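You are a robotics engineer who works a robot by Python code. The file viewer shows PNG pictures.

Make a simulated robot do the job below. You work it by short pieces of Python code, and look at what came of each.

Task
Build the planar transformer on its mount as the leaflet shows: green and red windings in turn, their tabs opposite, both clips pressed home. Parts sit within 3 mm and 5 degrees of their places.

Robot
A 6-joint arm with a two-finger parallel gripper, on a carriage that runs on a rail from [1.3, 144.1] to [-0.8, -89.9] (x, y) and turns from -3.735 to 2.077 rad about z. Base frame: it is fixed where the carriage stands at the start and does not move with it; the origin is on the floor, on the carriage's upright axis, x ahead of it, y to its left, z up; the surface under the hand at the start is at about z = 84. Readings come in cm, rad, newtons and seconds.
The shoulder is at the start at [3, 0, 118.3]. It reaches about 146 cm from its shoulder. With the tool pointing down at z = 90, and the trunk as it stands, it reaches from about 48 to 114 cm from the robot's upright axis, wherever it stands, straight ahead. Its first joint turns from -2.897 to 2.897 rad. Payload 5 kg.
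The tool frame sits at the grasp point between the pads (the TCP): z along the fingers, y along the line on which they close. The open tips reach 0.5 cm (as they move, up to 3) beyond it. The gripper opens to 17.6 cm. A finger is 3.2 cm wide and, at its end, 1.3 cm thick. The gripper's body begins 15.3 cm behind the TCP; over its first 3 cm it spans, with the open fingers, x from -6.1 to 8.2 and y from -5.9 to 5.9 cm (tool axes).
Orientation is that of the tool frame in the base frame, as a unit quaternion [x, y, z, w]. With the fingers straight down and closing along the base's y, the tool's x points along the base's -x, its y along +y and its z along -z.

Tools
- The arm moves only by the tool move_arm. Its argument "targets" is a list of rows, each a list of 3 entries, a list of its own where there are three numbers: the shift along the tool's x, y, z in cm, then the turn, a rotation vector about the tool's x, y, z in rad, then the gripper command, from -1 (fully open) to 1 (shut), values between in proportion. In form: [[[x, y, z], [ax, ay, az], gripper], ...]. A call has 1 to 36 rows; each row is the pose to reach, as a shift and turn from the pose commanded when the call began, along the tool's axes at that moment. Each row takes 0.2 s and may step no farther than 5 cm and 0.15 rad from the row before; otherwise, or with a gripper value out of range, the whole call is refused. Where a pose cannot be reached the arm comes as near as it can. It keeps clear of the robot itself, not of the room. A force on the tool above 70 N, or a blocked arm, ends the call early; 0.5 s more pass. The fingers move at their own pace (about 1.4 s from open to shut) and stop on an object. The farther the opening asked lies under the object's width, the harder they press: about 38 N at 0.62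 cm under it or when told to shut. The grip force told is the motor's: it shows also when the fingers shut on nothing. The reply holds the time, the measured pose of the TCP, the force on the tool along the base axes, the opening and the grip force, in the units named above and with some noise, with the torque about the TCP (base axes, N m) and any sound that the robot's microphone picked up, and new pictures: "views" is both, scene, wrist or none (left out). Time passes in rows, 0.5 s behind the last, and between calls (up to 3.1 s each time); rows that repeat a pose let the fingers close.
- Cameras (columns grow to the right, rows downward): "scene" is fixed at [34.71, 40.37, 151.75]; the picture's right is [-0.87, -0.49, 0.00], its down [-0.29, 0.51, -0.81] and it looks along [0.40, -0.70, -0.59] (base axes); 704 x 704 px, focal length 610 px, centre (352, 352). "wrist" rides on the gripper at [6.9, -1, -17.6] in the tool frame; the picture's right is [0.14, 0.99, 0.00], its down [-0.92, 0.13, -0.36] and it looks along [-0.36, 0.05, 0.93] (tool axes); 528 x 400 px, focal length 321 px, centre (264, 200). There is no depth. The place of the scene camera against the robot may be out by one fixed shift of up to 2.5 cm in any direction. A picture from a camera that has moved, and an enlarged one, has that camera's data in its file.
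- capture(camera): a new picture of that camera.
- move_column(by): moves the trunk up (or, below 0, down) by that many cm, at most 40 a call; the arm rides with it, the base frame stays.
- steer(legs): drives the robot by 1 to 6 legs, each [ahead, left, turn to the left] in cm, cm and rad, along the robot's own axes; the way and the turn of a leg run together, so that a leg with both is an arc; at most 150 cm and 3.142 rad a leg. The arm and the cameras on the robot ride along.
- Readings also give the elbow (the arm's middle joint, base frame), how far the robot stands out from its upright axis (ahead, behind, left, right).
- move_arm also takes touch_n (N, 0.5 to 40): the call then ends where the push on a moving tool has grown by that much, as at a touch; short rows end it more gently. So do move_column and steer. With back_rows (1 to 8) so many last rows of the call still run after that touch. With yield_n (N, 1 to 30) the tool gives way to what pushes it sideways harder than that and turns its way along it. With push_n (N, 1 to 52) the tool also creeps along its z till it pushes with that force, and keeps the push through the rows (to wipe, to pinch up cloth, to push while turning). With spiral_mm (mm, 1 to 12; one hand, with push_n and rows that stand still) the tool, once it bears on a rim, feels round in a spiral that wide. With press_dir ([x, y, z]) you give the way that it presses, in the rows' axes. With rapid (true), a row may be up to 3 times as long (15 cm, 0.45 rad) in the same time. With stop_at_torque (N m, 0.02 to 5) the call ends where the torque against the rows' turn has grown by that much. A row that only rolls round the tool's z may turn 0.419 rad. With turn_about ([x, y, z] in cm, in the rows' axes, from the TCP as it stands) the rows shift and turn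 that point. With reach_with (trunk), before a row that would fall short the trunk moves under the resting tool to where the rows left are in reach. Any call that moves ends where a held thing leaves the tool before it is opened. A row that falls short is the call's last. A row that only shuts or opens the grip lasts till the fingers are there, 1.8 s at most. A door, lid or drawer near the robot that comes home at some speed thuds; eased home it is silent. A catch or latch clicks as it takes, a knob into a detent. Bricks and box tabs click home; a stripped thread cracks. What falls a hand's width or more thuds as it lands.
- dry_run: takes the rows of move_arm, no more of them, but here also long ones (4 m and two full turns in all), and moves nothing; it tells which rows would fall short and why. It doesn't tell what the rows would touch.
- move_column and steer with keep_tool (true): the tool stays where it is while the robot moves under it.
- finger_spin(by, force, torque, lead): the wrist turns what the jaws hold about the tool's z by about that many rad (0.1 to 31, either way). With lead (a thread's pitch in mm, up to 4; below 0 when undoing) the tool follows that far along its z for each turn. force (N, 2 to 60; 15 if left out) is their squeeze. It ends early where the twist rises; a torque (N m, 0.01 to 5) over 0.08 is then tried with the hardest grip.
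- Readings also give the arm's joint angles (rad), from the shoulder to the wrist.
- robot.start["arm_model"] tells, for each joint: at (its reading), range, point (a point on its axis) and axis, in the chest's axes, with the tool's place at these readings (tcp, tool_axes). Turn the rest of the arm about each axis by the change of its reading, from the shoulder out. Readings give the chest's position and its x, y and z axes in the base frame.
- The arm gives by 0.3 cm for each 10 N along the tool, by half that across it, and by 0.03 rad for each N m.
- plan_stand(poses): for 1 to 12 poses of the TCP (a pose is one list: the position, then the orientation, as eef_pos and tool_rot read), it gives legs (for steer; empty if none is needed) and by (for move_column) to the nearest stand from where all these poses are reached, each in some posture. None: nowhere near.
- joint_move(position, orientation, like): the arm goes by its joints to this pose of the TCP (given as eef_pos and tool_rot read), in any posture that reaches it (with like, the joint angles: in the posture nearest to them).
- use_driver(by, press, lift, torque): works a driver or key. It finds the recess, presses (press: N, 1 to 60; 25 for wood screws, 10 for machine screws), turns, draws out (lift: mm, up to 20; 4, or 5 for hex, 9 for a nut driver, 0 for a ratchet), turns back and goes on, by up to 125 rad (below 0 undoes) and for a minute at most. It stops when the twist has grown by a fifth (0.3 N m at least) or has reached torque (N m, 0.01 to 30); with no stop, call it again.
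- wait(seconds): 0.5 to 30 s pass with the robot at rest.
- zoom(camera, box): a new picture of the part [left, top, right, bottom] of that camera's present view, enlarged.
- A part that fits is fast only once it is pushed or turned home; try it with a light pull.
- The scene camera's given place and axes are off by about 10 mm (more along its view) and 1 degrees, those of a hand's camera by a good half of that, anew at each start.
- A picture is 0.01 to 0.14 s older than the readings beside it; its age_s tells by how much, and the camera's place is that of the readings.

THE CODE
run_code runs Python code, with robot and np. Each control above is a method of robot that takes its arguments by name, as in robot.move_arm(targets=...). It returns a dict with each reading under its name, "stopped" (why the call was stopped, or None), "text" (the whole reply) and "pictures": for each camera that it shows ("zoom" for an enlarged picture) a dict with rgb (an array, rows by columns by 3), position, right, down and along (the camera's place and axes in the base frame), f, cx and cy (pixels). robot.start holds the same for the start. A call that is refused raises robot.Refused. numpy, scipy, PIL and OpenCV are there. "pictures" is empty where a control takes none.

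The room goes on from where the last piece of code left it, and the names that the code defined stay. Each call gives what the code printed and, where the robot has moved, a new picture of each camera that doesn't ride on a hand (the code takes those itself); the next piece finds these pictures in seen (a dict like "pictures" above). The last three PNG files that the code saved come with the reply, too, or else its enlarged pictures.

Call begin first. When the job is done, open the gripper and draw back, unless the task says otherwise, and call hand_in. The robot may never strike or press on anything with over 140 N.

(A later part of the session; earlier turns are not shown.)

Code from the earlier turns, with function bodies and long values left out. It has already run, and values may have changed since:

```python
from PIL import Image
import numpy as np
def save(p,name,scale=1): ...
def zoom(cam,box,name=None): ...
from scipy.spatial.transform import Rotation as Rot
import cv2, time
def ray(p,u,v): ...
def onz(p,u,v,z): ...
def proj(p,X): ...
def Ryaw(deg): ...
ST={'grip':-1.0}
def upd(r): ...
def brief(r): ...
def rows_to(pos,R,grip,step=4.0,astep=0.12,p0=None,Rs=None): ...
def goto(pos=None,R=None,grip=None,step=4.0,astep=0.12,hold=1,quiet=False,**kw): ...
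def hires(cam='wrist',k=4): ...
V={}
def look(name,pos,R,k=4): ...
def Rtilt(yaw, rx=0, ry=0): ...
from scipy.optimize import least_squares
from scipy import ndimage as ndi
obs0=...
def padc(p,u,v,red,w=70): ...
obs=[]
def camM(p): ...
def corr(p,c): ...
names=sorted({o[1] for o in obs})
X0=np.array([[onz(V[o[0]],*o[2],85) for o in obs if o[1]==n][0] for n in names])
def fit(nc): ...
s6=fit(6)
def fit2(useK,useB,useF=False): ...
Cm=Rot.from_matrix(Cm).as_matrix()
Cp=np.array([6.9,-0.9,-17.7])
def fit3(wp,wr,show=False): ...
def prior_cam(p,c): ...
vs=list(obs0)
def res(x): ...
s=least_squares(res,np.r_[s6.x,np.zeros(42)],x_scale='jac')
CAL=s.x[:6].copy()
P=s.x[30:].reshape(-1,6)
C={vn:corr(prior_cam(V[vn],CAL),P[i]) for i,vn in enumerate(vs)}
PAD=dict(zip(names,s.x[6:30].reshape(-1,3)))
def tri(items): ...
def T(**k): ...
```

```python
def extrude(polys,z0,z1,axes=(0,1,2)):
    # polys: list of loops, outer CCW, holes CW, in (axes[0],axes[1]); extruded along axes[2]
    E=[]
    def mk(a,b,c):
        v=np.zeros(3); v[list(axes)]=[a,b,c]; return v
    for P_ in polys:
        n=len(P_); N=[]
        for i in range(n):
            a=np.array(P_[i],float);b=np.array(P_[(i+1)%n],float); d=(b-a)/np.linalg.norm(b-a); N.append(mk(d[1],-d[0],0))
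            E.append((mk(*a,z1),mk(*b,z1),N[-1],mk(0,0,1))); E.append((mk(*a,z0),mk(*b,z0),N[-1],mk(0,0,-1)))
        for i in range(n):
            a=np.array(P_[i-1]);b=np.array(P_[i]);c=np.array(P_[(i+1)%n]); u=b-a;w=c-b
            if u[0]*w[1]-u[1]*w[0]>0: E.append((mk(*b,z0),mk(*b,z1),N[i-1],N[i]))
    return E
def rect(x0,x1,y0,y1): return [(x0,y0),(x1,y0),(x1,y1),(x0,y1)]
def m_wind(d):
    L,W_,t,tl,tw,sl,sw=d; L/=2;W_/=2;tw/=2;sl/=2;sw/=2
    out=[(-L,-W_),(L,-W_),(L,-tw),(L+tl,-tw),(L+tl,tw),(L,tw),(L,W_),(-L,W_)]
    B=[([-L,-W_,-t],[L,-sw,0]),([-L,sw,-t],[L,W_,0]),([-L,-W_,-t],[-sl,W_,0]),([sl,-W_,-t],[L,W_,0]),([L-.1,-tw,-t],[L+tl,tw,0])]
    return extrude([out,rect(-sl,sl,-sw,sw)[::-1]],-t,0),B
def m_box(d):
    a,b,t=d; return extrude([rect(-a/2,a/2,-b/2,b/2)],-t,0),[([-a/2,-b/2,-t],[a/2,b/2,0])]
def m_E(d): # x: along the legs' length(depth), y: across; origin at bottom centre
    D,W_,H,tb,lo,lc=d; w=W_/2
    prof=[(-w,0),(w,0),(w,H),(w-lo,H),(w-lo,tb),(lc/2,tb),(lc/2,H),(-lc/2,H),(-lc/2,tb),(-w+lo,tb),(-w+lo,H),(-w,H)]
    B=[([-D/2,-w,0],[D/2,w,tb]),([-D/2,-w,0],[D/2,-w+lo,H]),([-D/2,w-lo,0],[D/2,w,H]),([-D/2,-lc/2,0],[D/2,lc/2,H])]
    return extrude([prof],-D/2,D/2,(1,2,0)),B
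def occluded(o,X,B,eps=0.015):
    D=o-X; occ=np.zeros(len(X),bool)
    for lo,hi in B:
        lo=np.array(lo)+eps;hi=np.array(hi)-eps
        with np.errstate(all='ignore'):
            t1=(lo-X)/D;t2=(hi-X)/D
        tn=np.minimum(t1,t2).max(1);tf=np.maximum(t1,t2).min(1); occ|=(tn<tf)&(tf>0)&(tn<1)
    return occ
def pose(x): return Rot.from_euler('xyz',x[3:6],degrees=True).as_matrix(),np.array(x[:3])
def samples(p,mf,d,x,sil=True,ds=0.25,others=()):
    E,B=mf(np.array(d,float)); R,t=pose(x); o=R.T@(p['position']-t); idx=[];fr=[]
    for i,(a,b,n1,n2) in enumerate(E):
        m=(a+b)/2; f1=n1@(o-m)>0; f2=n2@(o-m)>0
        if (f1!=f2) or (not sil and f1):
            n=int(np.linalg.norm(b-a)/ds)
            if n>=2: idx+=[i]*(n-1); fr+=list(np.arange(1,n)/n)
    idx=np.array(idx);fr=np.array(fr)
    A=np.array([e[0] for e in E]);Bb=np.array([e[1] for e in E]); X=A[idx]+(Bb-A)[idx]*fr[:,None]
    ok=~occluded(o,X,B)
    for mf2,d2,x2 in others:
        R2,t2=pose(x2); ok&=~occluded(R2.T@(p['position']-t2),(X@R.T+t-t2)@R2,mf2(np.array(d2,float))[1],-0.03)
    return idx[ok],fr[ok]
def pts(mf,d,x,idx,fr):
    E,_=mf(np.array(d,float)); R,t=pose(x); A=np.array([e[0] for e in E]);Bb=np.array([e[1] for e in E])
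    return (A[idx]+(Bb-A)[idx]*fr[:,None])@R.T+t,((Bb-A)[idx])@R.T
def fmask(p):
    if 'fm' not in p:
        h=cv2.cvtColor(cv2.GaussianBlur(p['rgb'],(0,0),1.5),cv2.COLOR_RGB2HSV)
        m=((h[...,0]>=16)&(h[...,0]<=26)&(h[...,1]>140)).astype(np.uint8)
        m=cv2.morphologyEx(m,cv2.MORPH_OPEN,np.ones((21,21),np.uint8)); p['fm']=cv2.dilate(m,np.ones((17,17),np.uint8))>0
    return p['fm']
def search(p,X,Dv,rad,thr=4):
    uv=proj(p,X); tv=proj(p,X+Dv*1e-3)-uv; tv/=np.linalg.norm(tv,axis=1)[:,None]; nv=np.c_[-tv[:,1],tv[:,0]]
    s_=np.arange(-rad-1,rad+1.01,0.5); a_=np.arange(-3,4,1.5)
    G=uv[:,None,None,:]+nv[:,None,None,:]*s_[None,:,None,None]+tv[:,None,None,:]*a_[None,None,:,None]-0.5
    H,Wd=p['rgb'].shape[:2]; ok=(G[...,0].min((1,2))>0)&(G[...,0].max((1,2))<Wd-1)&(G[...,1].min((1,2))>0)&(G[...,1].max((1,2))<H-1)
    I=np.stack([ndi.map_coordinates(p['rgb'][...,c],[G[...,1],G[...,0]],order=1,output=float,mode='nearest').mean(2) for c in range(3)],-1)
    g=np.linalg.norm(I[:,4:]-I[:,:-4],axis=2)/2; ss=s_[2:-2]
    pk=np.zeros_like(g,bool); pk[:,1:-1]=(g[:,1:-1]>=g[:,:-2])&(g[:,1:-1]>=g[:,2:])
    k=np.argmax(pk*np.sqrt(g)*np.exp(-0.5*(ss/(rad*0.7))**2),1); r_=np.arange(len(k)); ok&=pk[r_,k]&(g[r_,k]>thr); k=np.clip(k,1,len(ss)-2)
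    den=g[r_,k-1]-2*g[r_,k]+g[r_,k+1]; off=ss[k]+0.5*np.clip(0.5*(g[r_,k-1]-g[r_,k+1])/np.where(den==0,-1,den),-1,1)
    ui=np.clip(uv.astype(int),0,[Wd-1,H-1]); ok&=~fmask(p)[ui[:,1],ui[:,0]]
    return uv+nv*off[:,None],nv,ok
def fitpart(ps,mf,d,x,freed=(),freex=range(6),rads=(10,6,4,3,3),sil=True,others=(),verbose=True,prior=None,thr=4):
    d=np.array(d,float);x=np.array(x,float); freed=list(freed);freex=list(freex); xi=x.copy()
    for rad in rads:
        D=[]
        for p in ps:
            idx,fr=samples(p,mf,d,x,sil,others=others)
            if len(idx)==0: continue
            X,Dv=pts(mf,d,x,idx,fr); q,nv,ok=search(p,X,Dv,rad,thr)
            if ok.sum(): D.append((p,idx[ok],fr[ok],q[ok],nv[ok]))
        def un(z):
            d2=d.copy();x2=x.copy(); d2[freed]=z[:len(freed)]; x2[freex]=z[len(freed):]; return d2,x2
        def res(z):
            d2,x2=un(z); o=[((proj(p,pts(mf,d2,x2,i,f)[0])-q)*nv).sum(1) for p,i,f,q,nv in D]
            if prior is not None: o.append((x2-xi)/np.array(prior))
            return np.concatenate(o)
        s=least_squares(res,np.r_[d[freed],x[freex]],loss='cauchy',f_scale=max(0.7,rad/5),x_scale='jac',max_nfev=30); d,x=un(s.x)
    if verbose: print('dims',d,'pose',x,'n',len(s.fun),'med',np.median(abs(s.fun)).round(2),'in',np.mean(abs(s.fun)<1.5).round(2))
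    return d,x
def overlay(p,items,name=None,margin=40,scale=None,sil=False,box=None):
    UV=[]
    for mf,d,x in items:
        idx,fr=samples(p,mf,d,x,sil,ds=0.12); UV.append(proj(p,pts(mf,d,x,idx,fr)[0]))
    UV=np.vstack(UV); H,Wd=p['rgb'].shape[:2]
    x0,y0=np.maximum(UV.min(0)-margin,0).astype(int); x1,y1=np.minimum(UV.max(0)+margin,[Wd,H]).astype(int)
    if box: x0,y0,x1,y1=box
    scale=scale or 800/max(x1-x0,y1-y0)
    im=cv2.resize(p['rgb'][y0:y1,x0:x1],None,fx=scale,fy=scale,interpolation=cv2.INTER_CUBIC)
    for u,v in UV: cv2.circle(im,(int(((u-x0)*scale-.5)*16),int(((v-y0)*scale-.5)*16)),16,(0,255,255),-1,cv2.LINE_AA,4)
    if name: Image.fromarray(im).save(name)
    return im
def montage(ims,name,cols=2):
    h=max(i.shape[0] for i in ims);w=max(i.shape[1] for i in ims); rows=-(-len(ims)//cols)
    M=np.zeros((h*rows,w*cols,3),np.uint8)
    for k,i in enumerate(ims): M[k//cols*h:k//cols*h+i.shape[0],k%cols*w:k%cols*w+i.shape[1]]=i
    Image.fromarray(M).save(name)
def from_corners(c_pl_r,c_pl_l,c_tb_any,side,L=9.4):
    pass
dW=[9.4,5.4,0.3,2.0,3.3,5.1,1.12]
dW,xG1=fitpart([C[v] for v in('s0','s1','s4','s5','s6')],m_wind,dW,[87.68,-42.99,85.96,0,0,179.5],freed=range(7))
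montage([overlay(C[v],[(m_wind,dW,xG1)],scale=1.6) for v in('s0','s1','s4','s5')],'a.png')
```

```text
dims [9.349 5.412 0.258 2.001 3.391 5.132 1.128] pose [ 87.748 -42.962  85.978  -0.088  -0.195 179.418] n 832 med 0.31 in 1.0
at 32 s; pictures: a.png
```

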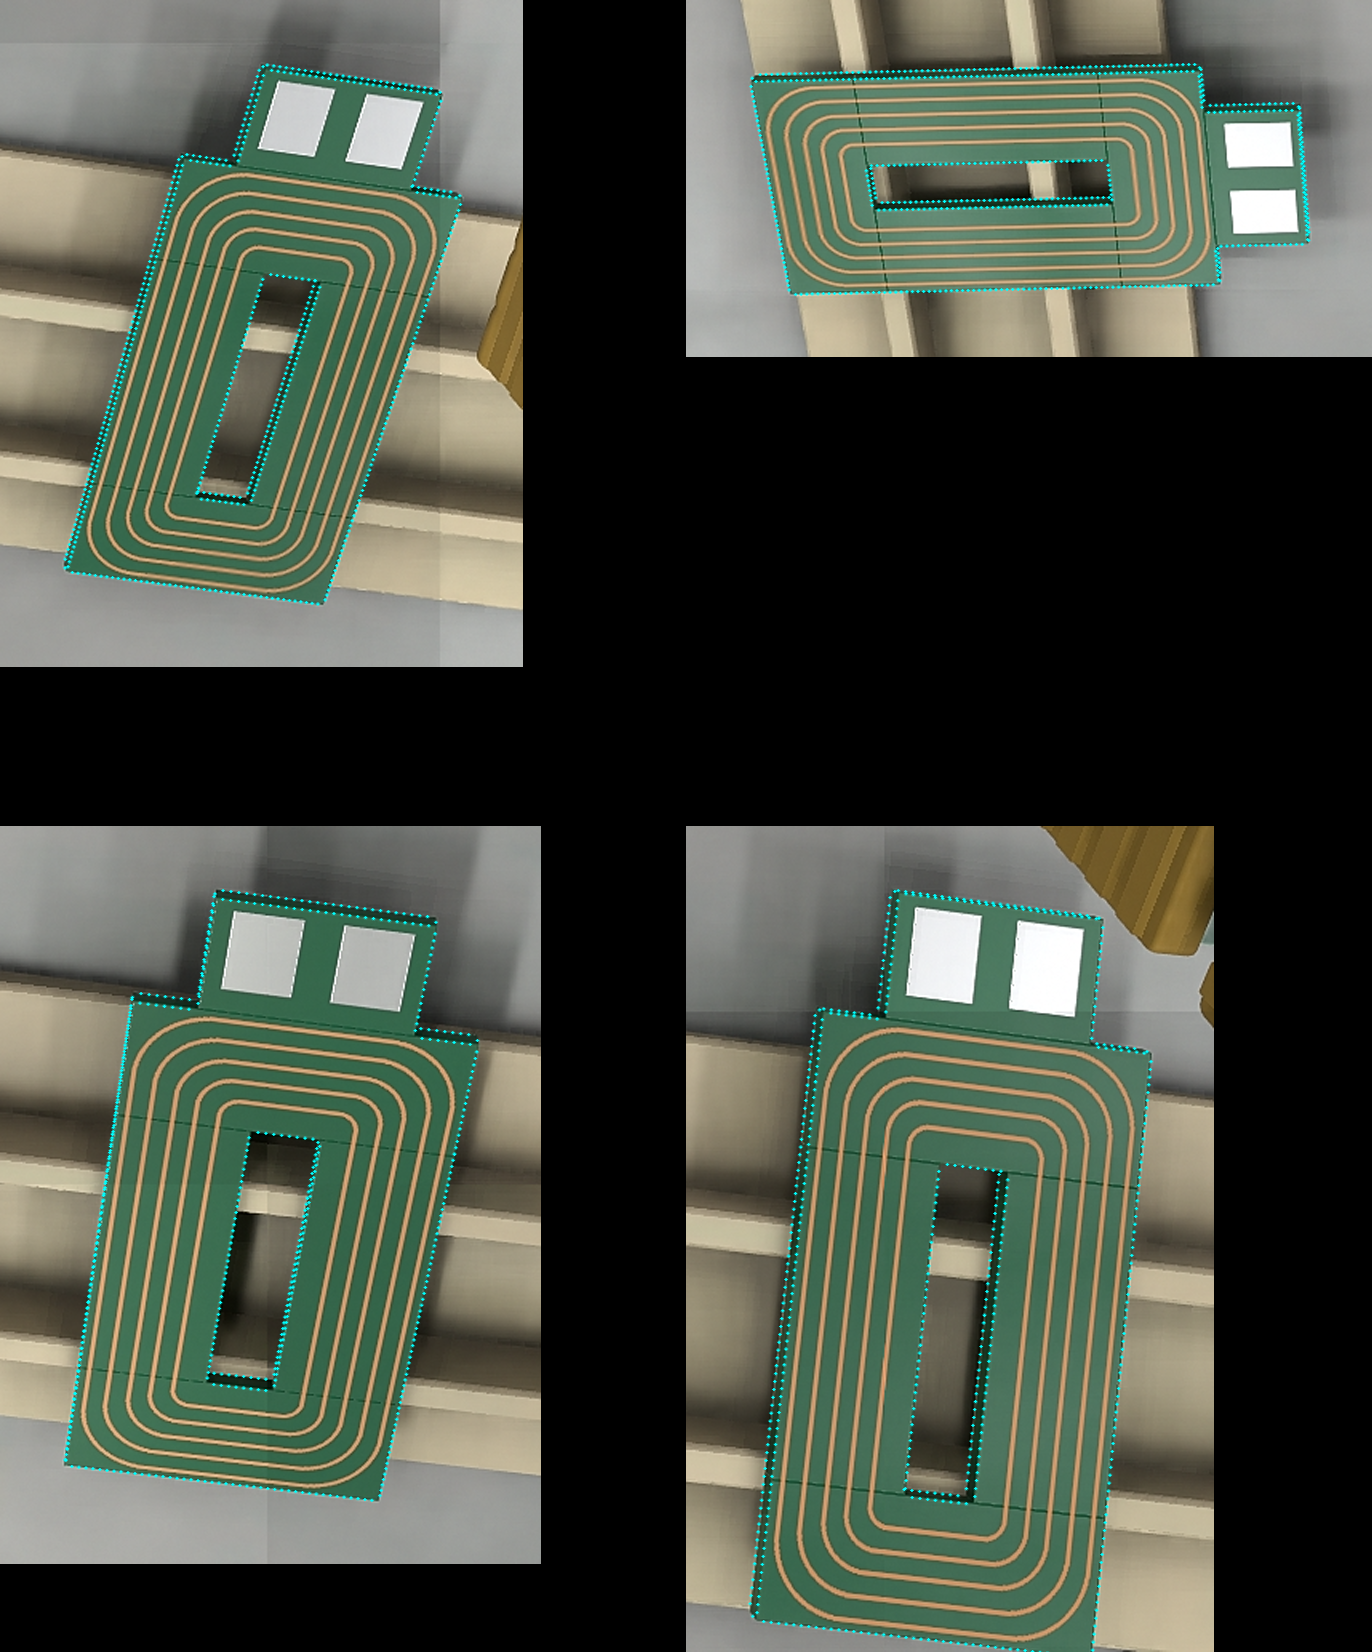

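```python
def kabsch(A,B):
    A=np.array(A,float);B=np.array(B,float); R,_=Rot.align_vectors(B-B.mean(0),A-A.mean(0)); t=B.mean(0)-R.apply(A.mean(0)); return np.r_[t,R.as_euler('xyz',degrees=True)]
L2,W2=dW[0]/2,dW[1]/2
Rg,tg=pose(xG1); pa=Rg.T@(PAD['G1a']-tg); pb=Rg.T@(PAD['G1b']-tg); print(pa,pb)
PL=[5.78,0.845,0]; PR=[5.78,-0.845,0]
xR1=kabsch([[-L2,W2,0],[-L2,-W2,0],PL,PR],[[68.666,-50.898,84.16],[74.003,-50.219,84.247],PAD['R1a'],PAD['R1b']])
xR2=kabsch([[-L2,-W2,0],[-L2,W2,0],PR,PL],[[81.922,-58.665,84.208],[86.716,-57.13,86.],PAD['R2a'],PAD['R2b']])
xG2=kabsch([[-L2,W2,0],[-L2,-W2,0],PL,PR],[[91.92,-61.429,84.621],[96.71,-63.58,84.466],PAD['G2a'],PAD['G2b']])
allv=[C[v] for v in vs]
_,xR1=fitpart(allv,m_wind,dW,xR1); _,xR2=fitpart(allv,m_wind,dW,xR2); _,xG2=fitpart(allv,m_wind,dW,xG2)
fitpart(allv,m_wind,dW,xR1,freed=range(7),rads=(3,3)); fitpart(allv,m_wind,dW,xR2,freed=range(7),rads=(3,3)); fitpart(allv,m_wind,dW,xG2,freed=range(7),rads=(3,3))
for n,x in dict(R1=xR1,R2=xR2,G2=xG2).items():
    R,t=pose(x); print(n,np.array([[-L2,W2,-.26],[-L2,-W2,-.26],[L2,W2,-.26],[L2,-W2,-.26],[L2+2,1.7,-.26],[L2+2,-1.7,-.26]])@R.T+t)
for uv in [(475,54),(581,89),(538,221),(430,187)]: print('I',onz(C['s5'],uv[0]/.6,uv[1]/.6,84.4))
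print('E',T(s1=(858,411),s2=(343,286),s3=(466,575),s4=(303,117),s5=(700,266)))
print('E',T(s1=(961,379),s2=(230,315),s3=(451,664),s5=(675,149)))
print('E',T(s1=(991,492),s2=(168,163),s3=(330,644),s5=(818,119)))
```

```text
[ 5.787  0.837 -0.036] [ 5.782 -0.859 -0.039]
dims [9.349 5.412 0.258 2.001 3.391 5.132 1.128] pose [ 70.767 -45.952  84.668  -0.51   -3.645  97.207] n 1081 med 0.26 in 0.96
dims [9.349 5.412 0.258 2.001 3.391 5.132 1.128] pose [ 85.534 -62.361  85.725  20.992  -5.856 -74.138] n 1134 med 0.37 in 0.96
dims [9.349 5.412 0.258 2.001 3.391 5.132 1.128] pose [ 96.179 -58.243  84.556   3.772   1.554  66.143] n 878 med 0.31 in 0.99
dims [9.368 5.396 0.237 1.994 3.382 5.133 1.136] pose [ 70.772 -45.954  84.677  -0.33   -3.53   97.238] n 1070 med 0.25 in 0.98
dims [9.337 5.389 0.219 2.003 3.359 5.131 1.142] pose [ 85.535 -62.354  85.736  20.474  -6.083 -74.206] n 1134 med 0.27 in 0.97
dims [9.353 5.415 0.23  1.996 3.387 5.148 1.124] pose [ 96.179 -58.241  84.541   3.536   1.454  66.197] n 872 med 0.27 in 0.99
R1 [[ 68.668 -50.902  84.087]
 [ 74.037 -50.226  84.135]
 [ 67.497 -41.646  84.681]
 [ 72.867 -40.97   84.729]
 [ 68.245 -39.54   84.818]
 [ 71.618 -39.115  84.848]]
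R2 [[ 86.763 -57.101  85.971]
 [ 81.956 -58.672  84.042]
 [ 89.304 -66.047  86.925]
 [ 84.498 -67.618  84.996]
 [ 88.955 -68.253  86.771]
 [ 85.935 -69.24   85.559]]
G2 [[ 91.803 -61.419  84.602]
 [ 96.738 -63.613  84.246]
 [ 95.583 -52.872  84.348]
 [100.518 -55.066  83.992]
 [ 97.309 -51.452  84.228]
 [100.409 -52.829  84.004]]
I [ 56.396 -68.633  84.4  ]
I [ 57.23  -63.728  84.4  ]
I [ 63.579 -64.819  84.4  ]
I [ 62.777 -69.727  84.4  ]
E (array([ 64.421, -57.39 ,  84.151]), np.float64(0.058839073455461646))
E (array([ 59.748, -59.226,  85.272]), np.float64(0.06495606632984836))
E (array([ 57.498, -53.104,  85.443]), np.float64(0.06323012711243119))
at 32 s; pictures: none, as the robot has not moved
```

```python
dW=np.array([9.35,5.40,0.24,2.0,3.38,5.135,1.135])
def look(name,pos,R,k=4,grip=None):
    goto(pos,R,grip=grip,hold=2,quiet=True); r=upd(robot.wait(seconds=0.6)); brief(r)
    V[name]=hires(k=k); C[name]=prior_cam(V[name],CAL); return C[name]
look('e0',[63,-60,94],Ryaw(0)); look('e1',[63,-61,94],Ryaw(100))
dI,xI=fitpart([C[v] for v in('s1','s3','s5','e0','e1')],m_box,[6.45,4.97,0.4],[59.99,-66.73,84.4,0,0,-9.7],freed=range(3))
yawE=np.degrees(np.arctan2(-53.104+59.226,57.498-59.748))-90
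ux=np.array([np.cos(np.radians(yawE)),np.sin(np.radians(yawE))]); cE=np.array([58.62,-56.165])+ux*2.5
dE,xE=fitpart([C[v] for v in('s1','s2','s3','s5','e0','e1')],m_E,[5.0,6.5,1.45,0.4,0.45,0.95],[*cE,84.0,0,0,yawE],freed=range(6),freex=[0,1,2,5],rads=(14,10,6,4,3))
montage([overlay(C[v],[(m_E,dE,xE),(m_box,dI,xI)]) for v in('e0','e1','s3','s2')],'a.png')
```

```text
t 34.3 pos [63.04, -59.92, 93.91] rpy [ 0.115 -0.114 -0.115] F [-0.5, -0.7, 0.1] T [0.01, -0.01, 0.01] open 17.62 ff 0.0 stopped None []
t 38.4 pos [63.07, -61.07, 94.07] rpy [  0.161  -0.014 100.227] F [-0.3, -0.2, 0.1] T [0.0, -0.01, -0.02] open 17.62 ff 0.1 stopped None []
dims [6.518 4.967 0.3  ] pose [ 60.104 -66.683  84.681  -0.579  -1.715  -9.669] n 430 med 0.52 in 0.9
dims [4.998 6.571 1.365 0.353 0.461 0.901] pose [ 60.987 -55.236  84.186   0.      0.     21.312] n 784 med 0.36 in 0.88
at 38 s; pictures: scene, a.png
```

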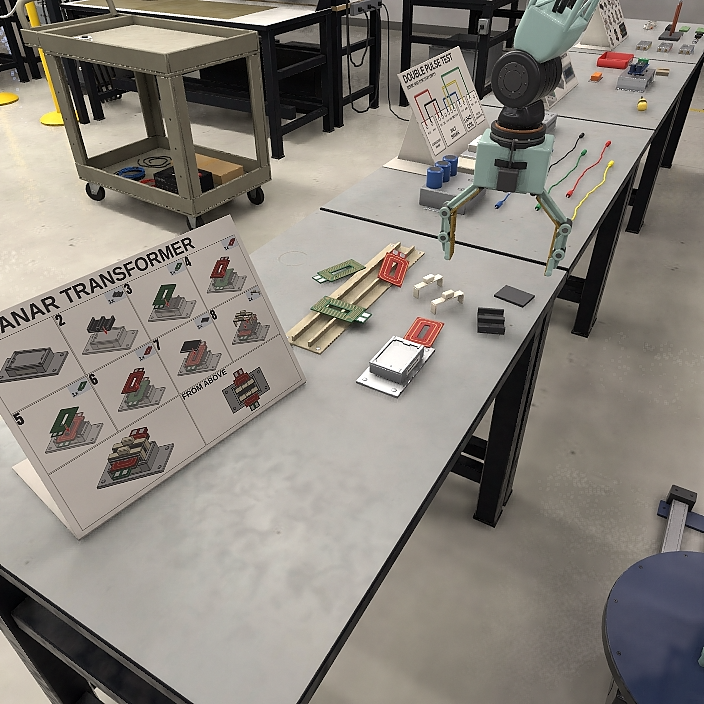

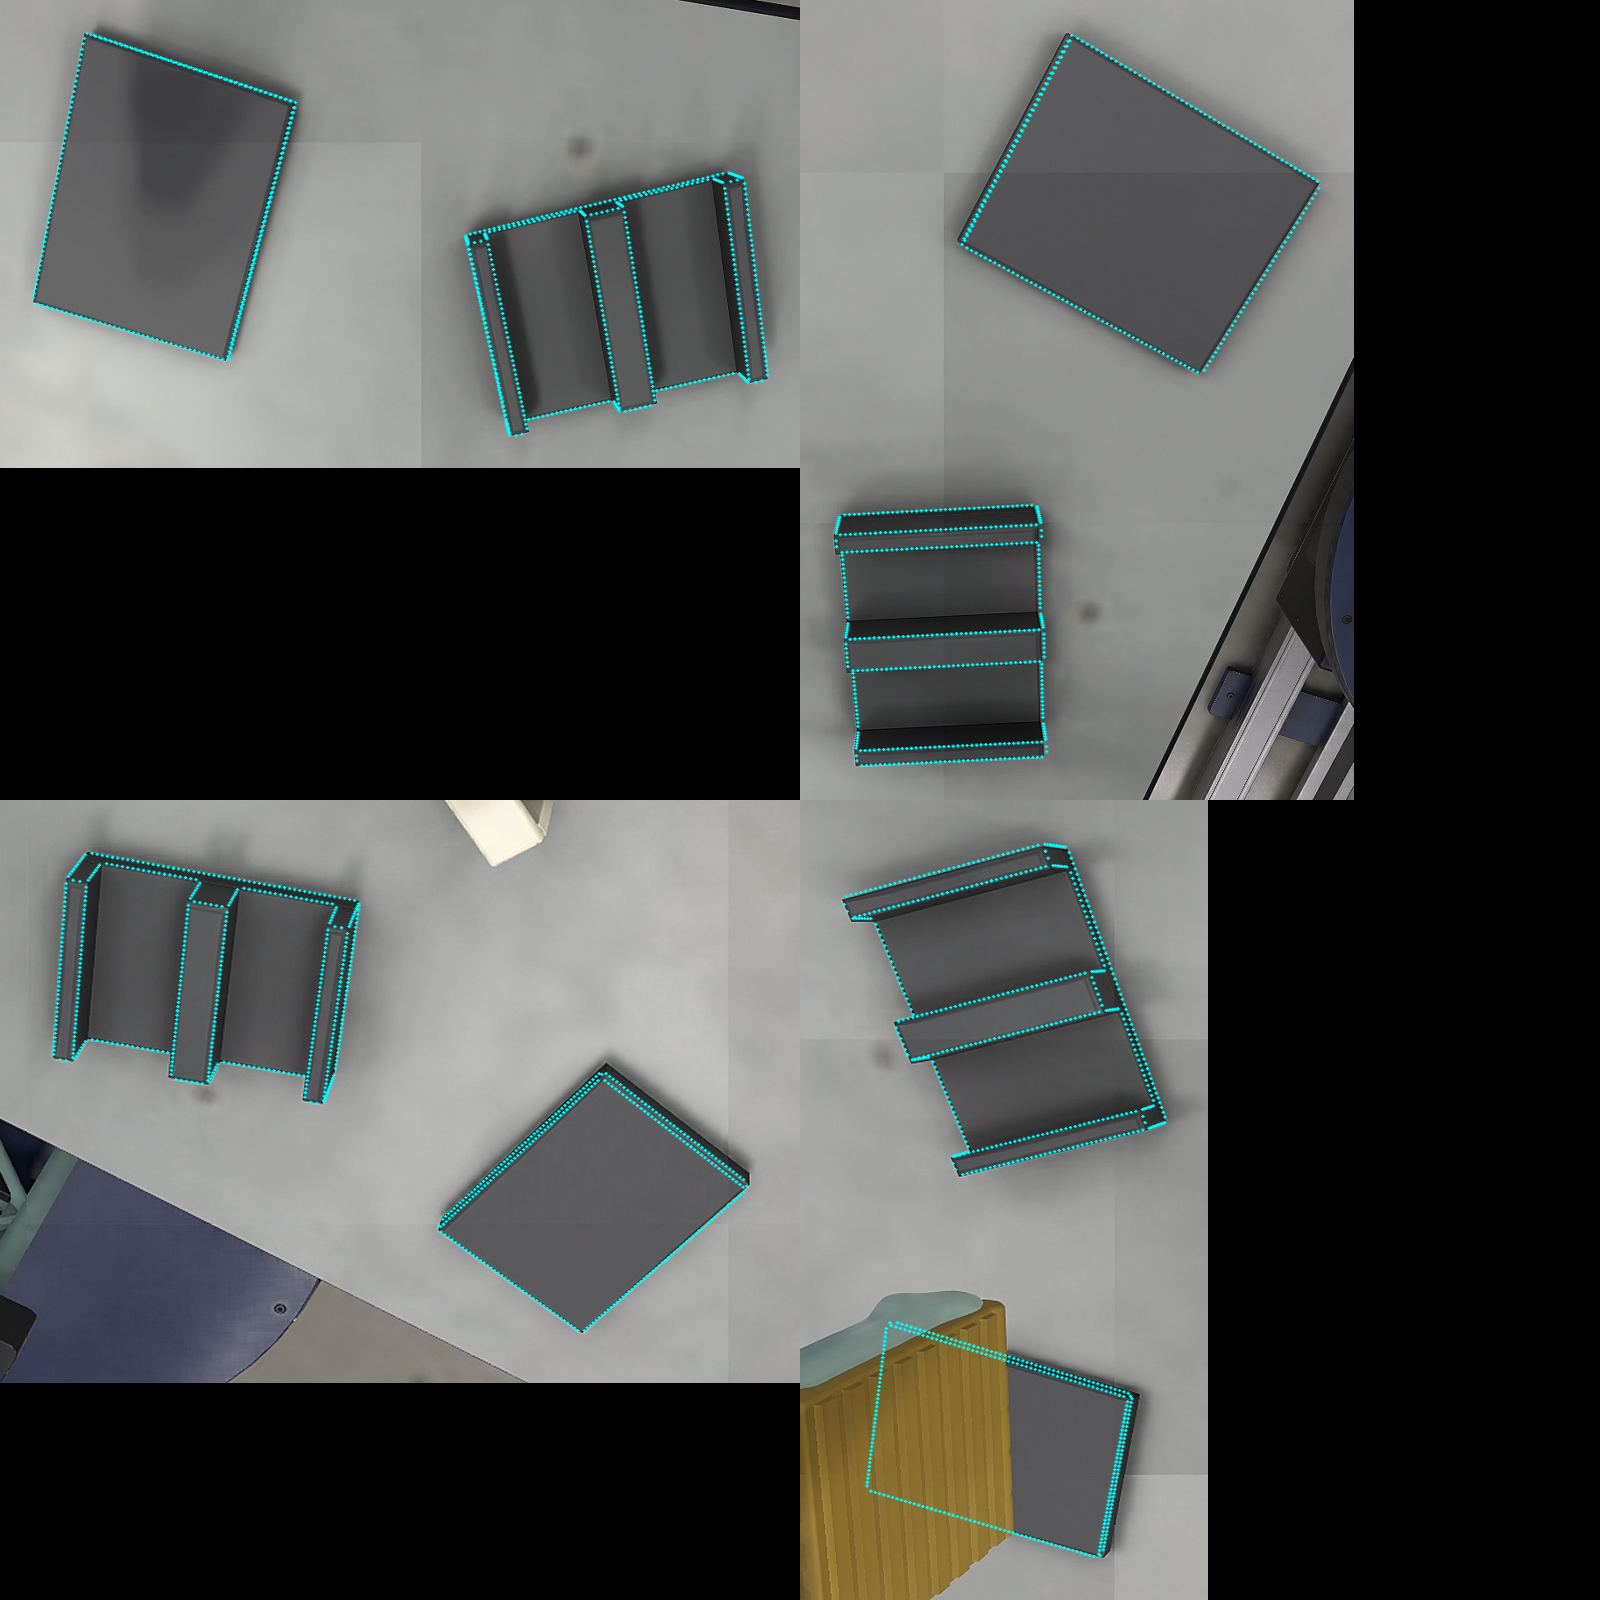

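```python
dI,xI=fitpart([C[v] for v in('s1','s2','s3','s5','e0','e1')],m_box,[6.57,5.0,0.46],[60.05,-66.72,84.5,0,0,-9.7],freed=range(3),freex=[0,1,2,5],rads=(5,4,3,3))
dE,xE=fitpart([C[v] for v in('s1','s2','s3','s5','e0','e1')],m_E,[5.0,6.57,1.5,0.46,0.46,0.92],[60.987,-55.236,84.04,0,0,21.3],freed=range(6),freex=[0,1,2,5],rads=(4,3,3))
def crop(p,X,half,name=None,scale=None):
    u,v=proj(p,X)[0]; H,Wd=p['rgb'].shape[:2]; x0=int(np.clip(u-half,0,Wd-2*half));y0=int(np.clip(v-half,0,H-2*half))
    scale=scale or 500/half
    im=cv2.resize(p['rgb'][y0:y0+2*half,x0:x0+2*half],None,fx=scale,fy=scale,interpolation=cv2.INTER_CUBIC)
    q=dict(p); q.pop('fm',None); q.update(rgb=im,f=p['f']*scale,cx=(p['cx']-x0)*scale,cy=(p['cy']-y0)*scale)
    if name: Image.fromarray(im).save(name)
    return q
goto([70,-45,97],Ryaw(90),quiet=True)
M0=[70.8,-34.7,86.3]
look('m0',[71,-36,91],Ryaw(90)); K0=crop(C['m0'],M0,500,'a.png')
look('m1',[73,-35,91],Ryaw(0)); K1=crop(C['m1'],M0,500,'b.png')
look('m2',[71,-36,91],Ryaw(-90)); K2=crop(C['m2'],M0,500,'c.png')
```

```text
dims [6.567 4.976 0.469] pose [ 60.141 -66.721  84.604   0.      0.     -9.938] n 470 med 0.34 in 0.84
Traceback (most recent call last):
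  File "code18", line 3, in <module>
    dE,xE=fitpart([C[v] for v in('s1','s2','s3','s5','e0','e1')],m_E,[5.0,6.57,1.5,0.46,0.46,0.92],[60.987,-55.236,84.04,0,0,21.3],freed=range(6),freex=[0,1,2,5],rads=(4,3,3))
          ~~~~~~~^^^^^^^^^^^^^^^^^^^^^^^^^^^^^^^^^^^^^^^^^^^^^^^^^^^^^^^^^^^^^^^^^^^^^^^^^^^^^^^^^^^^^^^^^^^^^^^^^^^^^^^^^^^^^^^^^^^^^^^^^^^^^^^^^^^^^^^^^^^^^^^^^^^^^^^^^^^^^^
  File "code15", line 87, in fitpart
    s=least_squares(res,np.r_[d[freed],x[freex]],loss='cauchy',f_scale=max(0.7,rad/5),x_scale='jac',max_nfev=30); d,x=un(s.x)
  File "code15", line 84, in res
    d2,x2=un(z); o=[((proj(p,pts(mf,d2,x2,i,f)[0])-q)*nv).sum(1) for p,i,f,q,nv in D]
                             ~~~^^^^^^^^^^^^^^
  File "code15", line 53, in pts
    return (A[idx]+(Bb-A)[idx]*fr[:,None])@R.T+t,((Bb-A)[idx])@R.T
            ~^^^^^
IndexError: index 28 is out of bounds for axis 0 with size 28
at 38 s; pictures: none, as the robot has not moved
```

```python
def extrude(polys,z0,z1,axes=(0,1,2)):
    E=[]
    def mk(a,b,c):
        v=np.zeros(3); v[list(axes)]=[a,b,c]; return v
    for P_ in polys:
        n=len(P_); N=[]
        for i in range(n):
            a=np.array(P_[i],float);b=np.array(P_[(i+1)%n],float); d=(b-a)/(np.linalg.norm(b-a)+1e-9); N.append(mk(d[1],-d[0],0))
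            E.append((mk(*a,z1),mk(*b,z1),N[-1],mk(0,0,1))); E.append((mk(*a,z0),mk(*b,z0),N[-1],mk(0,0,-1)))
        for i in range(n):
            a=np.array(P_[i-1]);b=np.array(P_[i]);c=np.array(P_[(i+1)%n]); u=b-a;w=c-b; k=float(u[0]*w[1]-u[1]*w[0]>0)
            E.append((mk(*b,z0),mk(*b,z1),N[i-1]*k,N[i]*k))
    return E
dE2,xE2=fitpart([C[v] for v in('s1','s2','s3','s5','e0','e1')],m_E,[5.0,6.57,1.45,0.46,0.46,0.92],[60.987,-55.236,84.1,0,0,21.3],freed=range(6),freex=[0,1,2,5],rads=(4,3,3))
def crop(p,X,half,name=None,scale=None):
    u,v=proj(p,X)[0]; H,Wd=p['rgb'].shape[:2]; x0=int(np.clip(u-half,0,Wd-2*half));y0=int(np.clip(v-half,0,H-2*half))
    scale=scale or 500/half
    im=cv2.resize(p['rgb'][y0:y0+2*half,x0:x0+2*half],None,fx=scale,fy=scale,interpolation=cv2.INTER_CUBIC)
    q=dict(p); q.pop('fm',None); q.update(rgb=im,f=p['f']*scale,cx=(p['cx']-x0)*scale,cy=(p['cy']-y0)*scale)
    if name: Image.fromarray(im).save(name)
    return q
goto([70,-45,97],Ryaw(90),quiet=True)
M0=[70.8,-34.7,86.3]
look('m0',[71,-36,92],Ryaw(90)); K0=crop(C['m0'],M0,450,'a.png')
look('m1',[72,-36,92],Ryaw(0)); K1=crop(C['m1'],M0,450,'b.png')
look('m2',[71,-36,92],Ryaw(-90)); K2=crop(C['m2'],M0,450,'c.png')
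```

```text
dims [4.993 6.567 1.377 0.361 0.461 0.916] pose [ 60.986 -55.237  84.18    0.      0.     21.326] n 761 med 0.31 in 0.89
t 41.7 pos [71.1, -36.12, 91.89] rpy [-0.162  0.    90.324] F [-0.7, -0.6, 1.2] T [-0.01, 0.0, 0.0] open 17.62 ff 0.0 stopped None []
t 45.7 pos [71.93, -36.02, 92.14] rpy [ 0.     0.    -0.229] F [-0.7, 0.6, 0.6] T [-0.02, -0.01, 0.0] open 17.62 ff 0.1 stopped None []
t 49.5 pos [71.03, -36.15, 92.06] rpy [ -0.08    0.243 -89.676] F [-0.2, 0.1, -0.2] T [0.0, -0.01, -0.02] open 17.62 ff 0.1 stopped None []
at 50 s; pictures: scene, a.png, b.png, c.png
```

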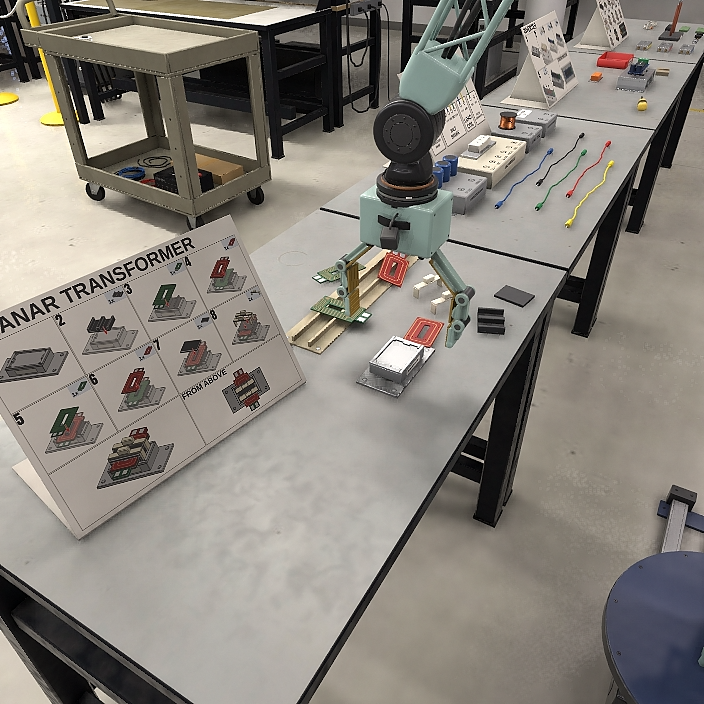

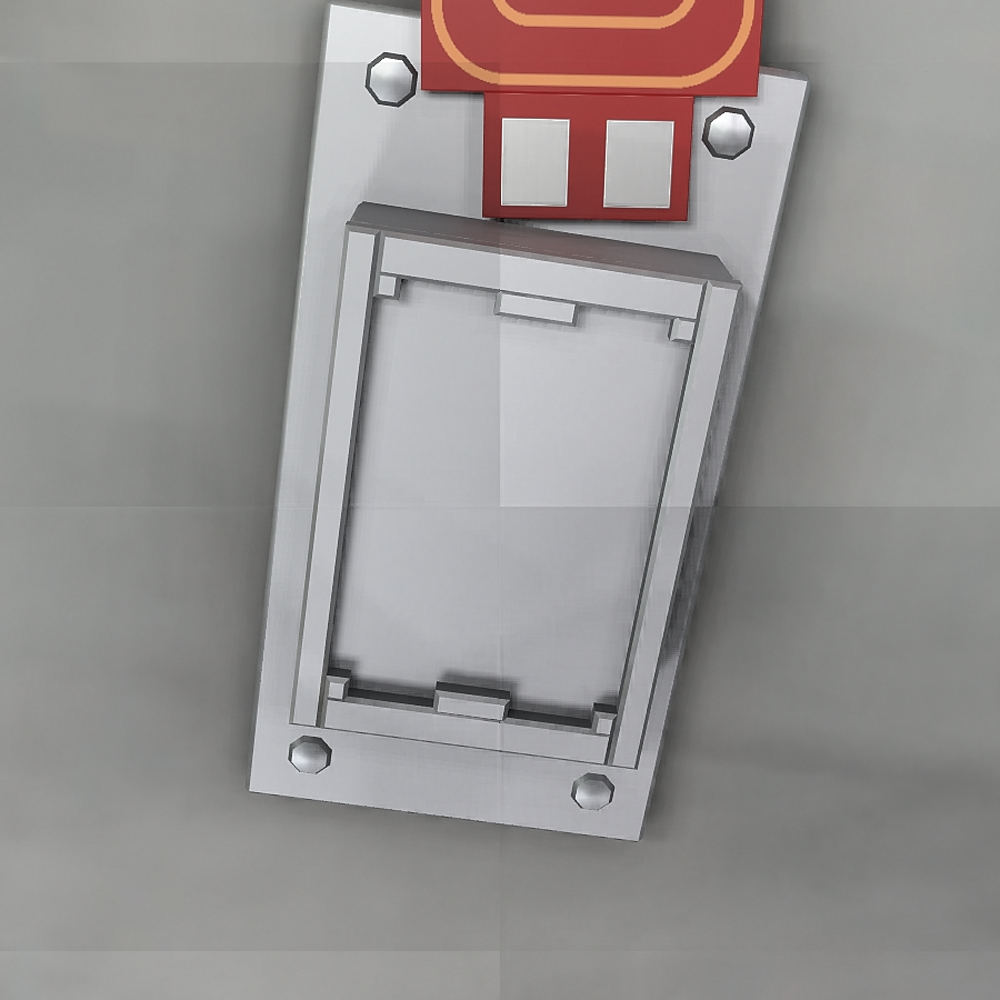

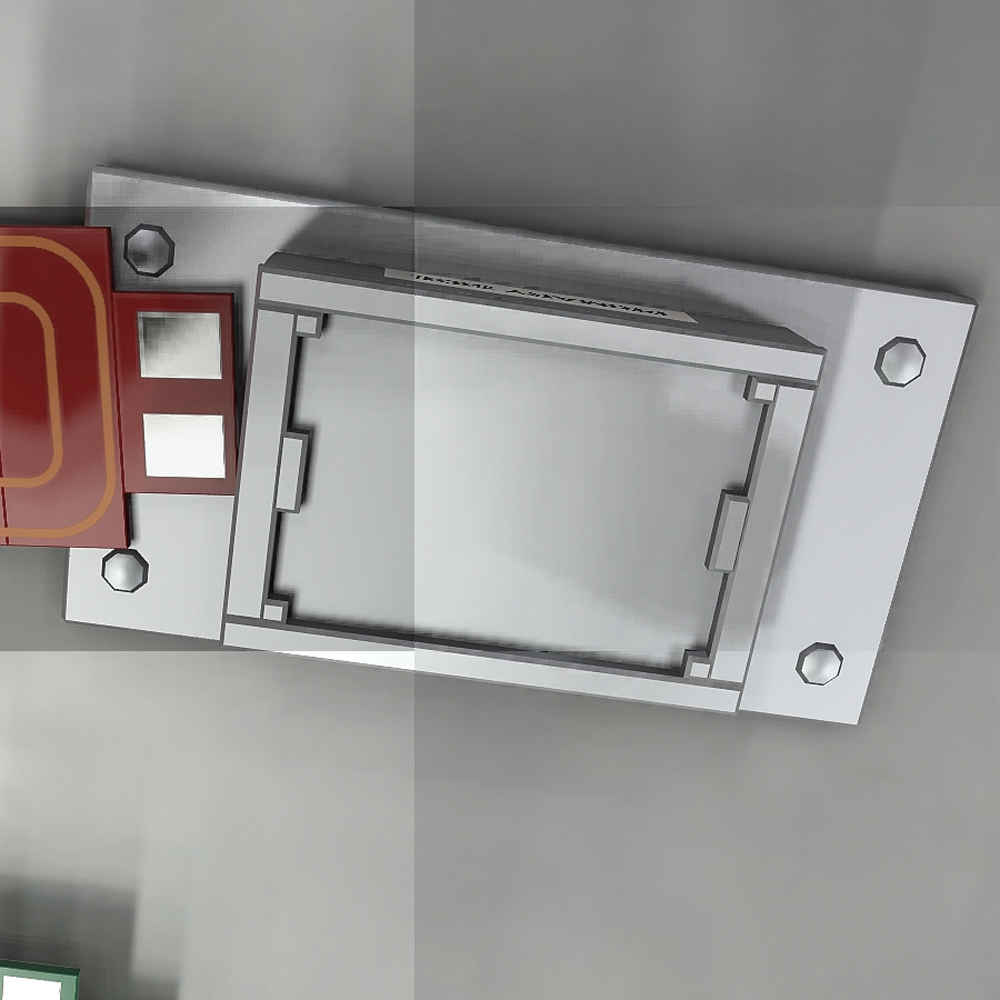

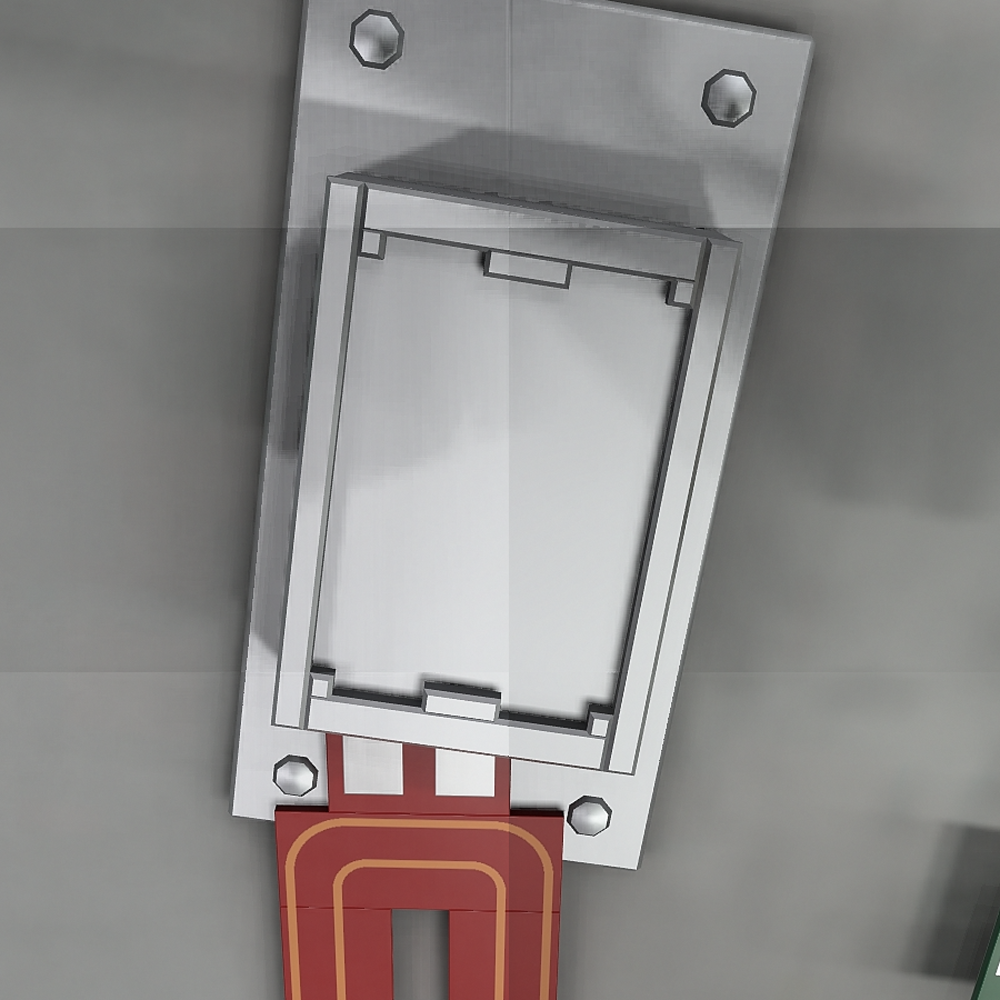

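```python
def T3(*uv,Ks=None):
    Ks=Ks or (K0,K1,K2); X,e=tri([(K,*q) for K,q in zip(Ks,uv) if q is not None]); return X,round(float(e),3)
MF=dict(f_pm=T3((347,225),(222,644),(633,773)),f_mm=T3((741,284),(260,265),(272,724)),f_mp=T3((637,768),(826,349),(329,177)),f_pp=T3((290,723),(737,713),(741,243)),
s_m=T3((536,312),(291,470),(461,706)),s_p=T3((471,706),(729,533),(528,269)),
c_pm=T3((388,287),(274,610),(599,724)),c_mm=T3((683,330),(307,325),(321,688)),c_pp=T3((338,689),(700,668),(683,291)),c_mp=T3((605,725),(765,392),(371,242)),
b_pm=T3((329,5),(63,620),(638,869)),b_mm=T3((808,80),(92,171),(232,815)),b_pp=T3((249,791),(858,724),(812,40)),b_mp=T3((639,840),(975,303),None))
for k,v in MF.items(): print(k,v)
def ortho(p,c,yaw,half=(5,7),ppc=80):
    R=Rot.from_euler('z',yaw,degrees=True).as_matrix()
    a=(np.arange(int(2*half[0]*ppc))+.5)/ppc-half[0]; b=(np.arange(int(2*half[1]*ppc))+.5)/ppc-half[1]
    A,B=np.meshgrid(a,b,indexing='ij'); X=np.c_[A.ravel(),B.ravel(),np.zeros(A.size)]@R.T+c
    uv=proj(p,X).astype(np.float32)-0.5
    return cv2.remap(p['rgb'],uv[:,0].reshape(A.shape),uv[:,1].reshape(A.shape),cv2.INTER_CUBIC) # rows=+x, cols=+y
cM=np.mean([MF[k][0] for k in('s_m','s_p','c_pm','c_mm','c_pp','c_mp')],0); print(cM)
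d_=sum(MF[a][0]-MF[b][0] for a,b in(('s_p','s_m'),('c_pp','c_pm'),('c_mp','c_mm'),('f_pp','f_pm'),('f_mp','f_mm'),('b_pp','b_pm'),('b_mp','b_mm'))); yawM=np.degrees(np.arctan2(-d_[0],d_[1])); print(yawM)
montage([ortho(C[v],cM,yawM,(3.5,5),100) for v in('m0','m1','m2')],'a.png')
```

```text
f_pm (array([ 73.768, -38.99 ,  86.683]), 0.055)
f_mm (array([ 67.572, -38.963,  86.651]), 0.064)
f_mp (array([ 67.634, -30.136,  86.665]), 0.045)
f_pp (array([ 73.833, -30.176,  86.692]), 0.051)
s_m (array([ 70.668, -38.126,  86.795]), 0.085)
s_p (array([ 70.73 , -31.   ,  86.731]), 0.057)
c_pm (array([ 73.028, -38.158,  86.752]), 0.058)
c_mm (array([ 68.345, -38.144,  86.782]), 0.07)
c_pp (array([ 73.086, -30.986,  86.735]), 0.037)
c_mp (array([ 68.373, -30.959,  86.768]), 0.051)
b_pm (array([ 74.605, -42.049,  84.399]), 0.063)
b_mm (array([ 66.723, -42.004,  84.346]), 0.052)
b_pp (array([ 74.703, -27.119,  84.324]), 0.035)
b_mp (array([ 66.824, -26.985,  84.138]), 0.005)
[ 70.705 -34.562  86.761]
-0.3933626615351616
at 50 s; pictures: a.png
```

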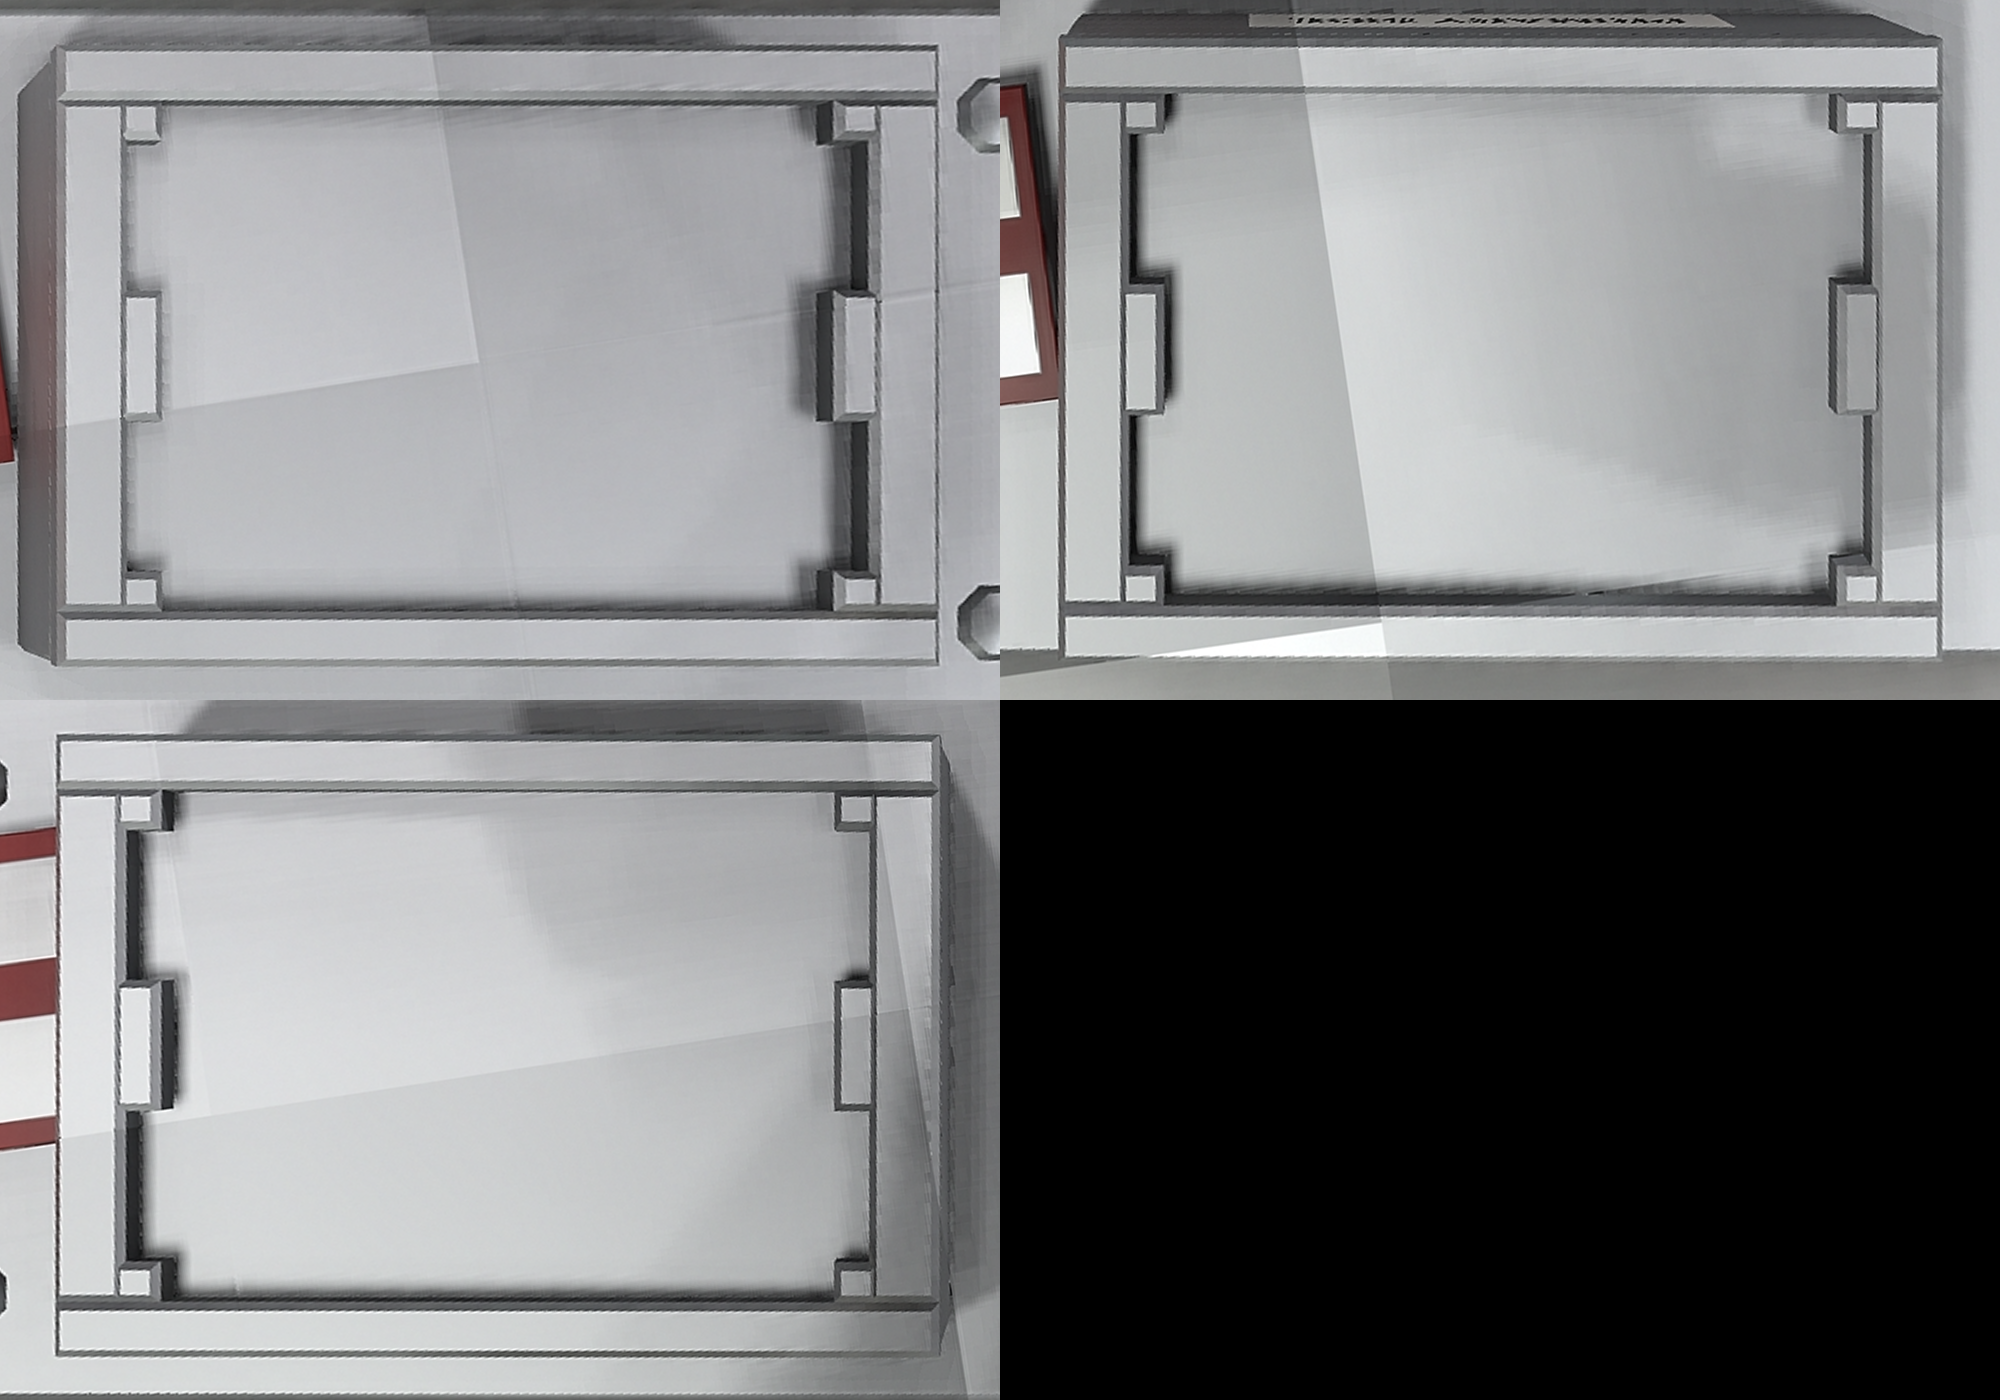

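```python
def g_of(op): return float(np.clip(1-2*op/17.62,-1,1))
def setgrip(g,n=2):
    ST['grip']=g; r=upd(robot.move_arm(targets=[[[0,0,0],[0,0,0],float(g)]]*n)); return r
def rel(dw,rv=(0,0,0),n=None,hold=0,step=4.0,quiet=False,**kw):
    # shift dw and turn rv given in base axes, from the commanded pose
    d=ST['R'].T@np.array(dw,float); w=ST['R'].T@np.array(rv,float)
    n=n or int(max(1,np.ceil(np.linalg.norm(d)/step),np.ceil(np.linalg.norm(w)/0.12)))
    rows=[[list(map(float,d*i/n)),list(map(float,w*i/n)),float(ST['grip'])] for i in range(1,n+1)]
    r=upd(robot.move_arm(targets=rows+[rows[-1]]*hold,**kw))
    if not quiet: brief(r)
    return r
goto([66,-36,96],Ryaw(-45),quiet=True); goto([61,-32,92],Ryaw(0))
FP={}
for op in (13,11.4,9,6.6,5,3,1.3):
    r=setgrip(g_of(op),3); print(op,r['opening'],r['time'])
    FP[op]=robot.capture(camera='wrist')['pictures']['wrist']
montage([FP[o]['rgb'] for o in (13,11.4,9,6.6,5,1.3)],'a.png',3)
```

```text
t 53.5 pos [60.88, -31.97, 91.98] rpy [-0.229 -0.115  0.   ] F [0.1, 0.3, -0.6] T [0.0, -0.02, 0.03] open 17.62 ff 0.1 stopped None []
13 12.99 54.9
11.4 11.41 56.1
9 8.99 57.3
6.6 6.6 58.5
5 5.01 59.5
3 2.98 60.7
1.3 1.31 61.9
at 62 s; pictures: scene, a.png
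```

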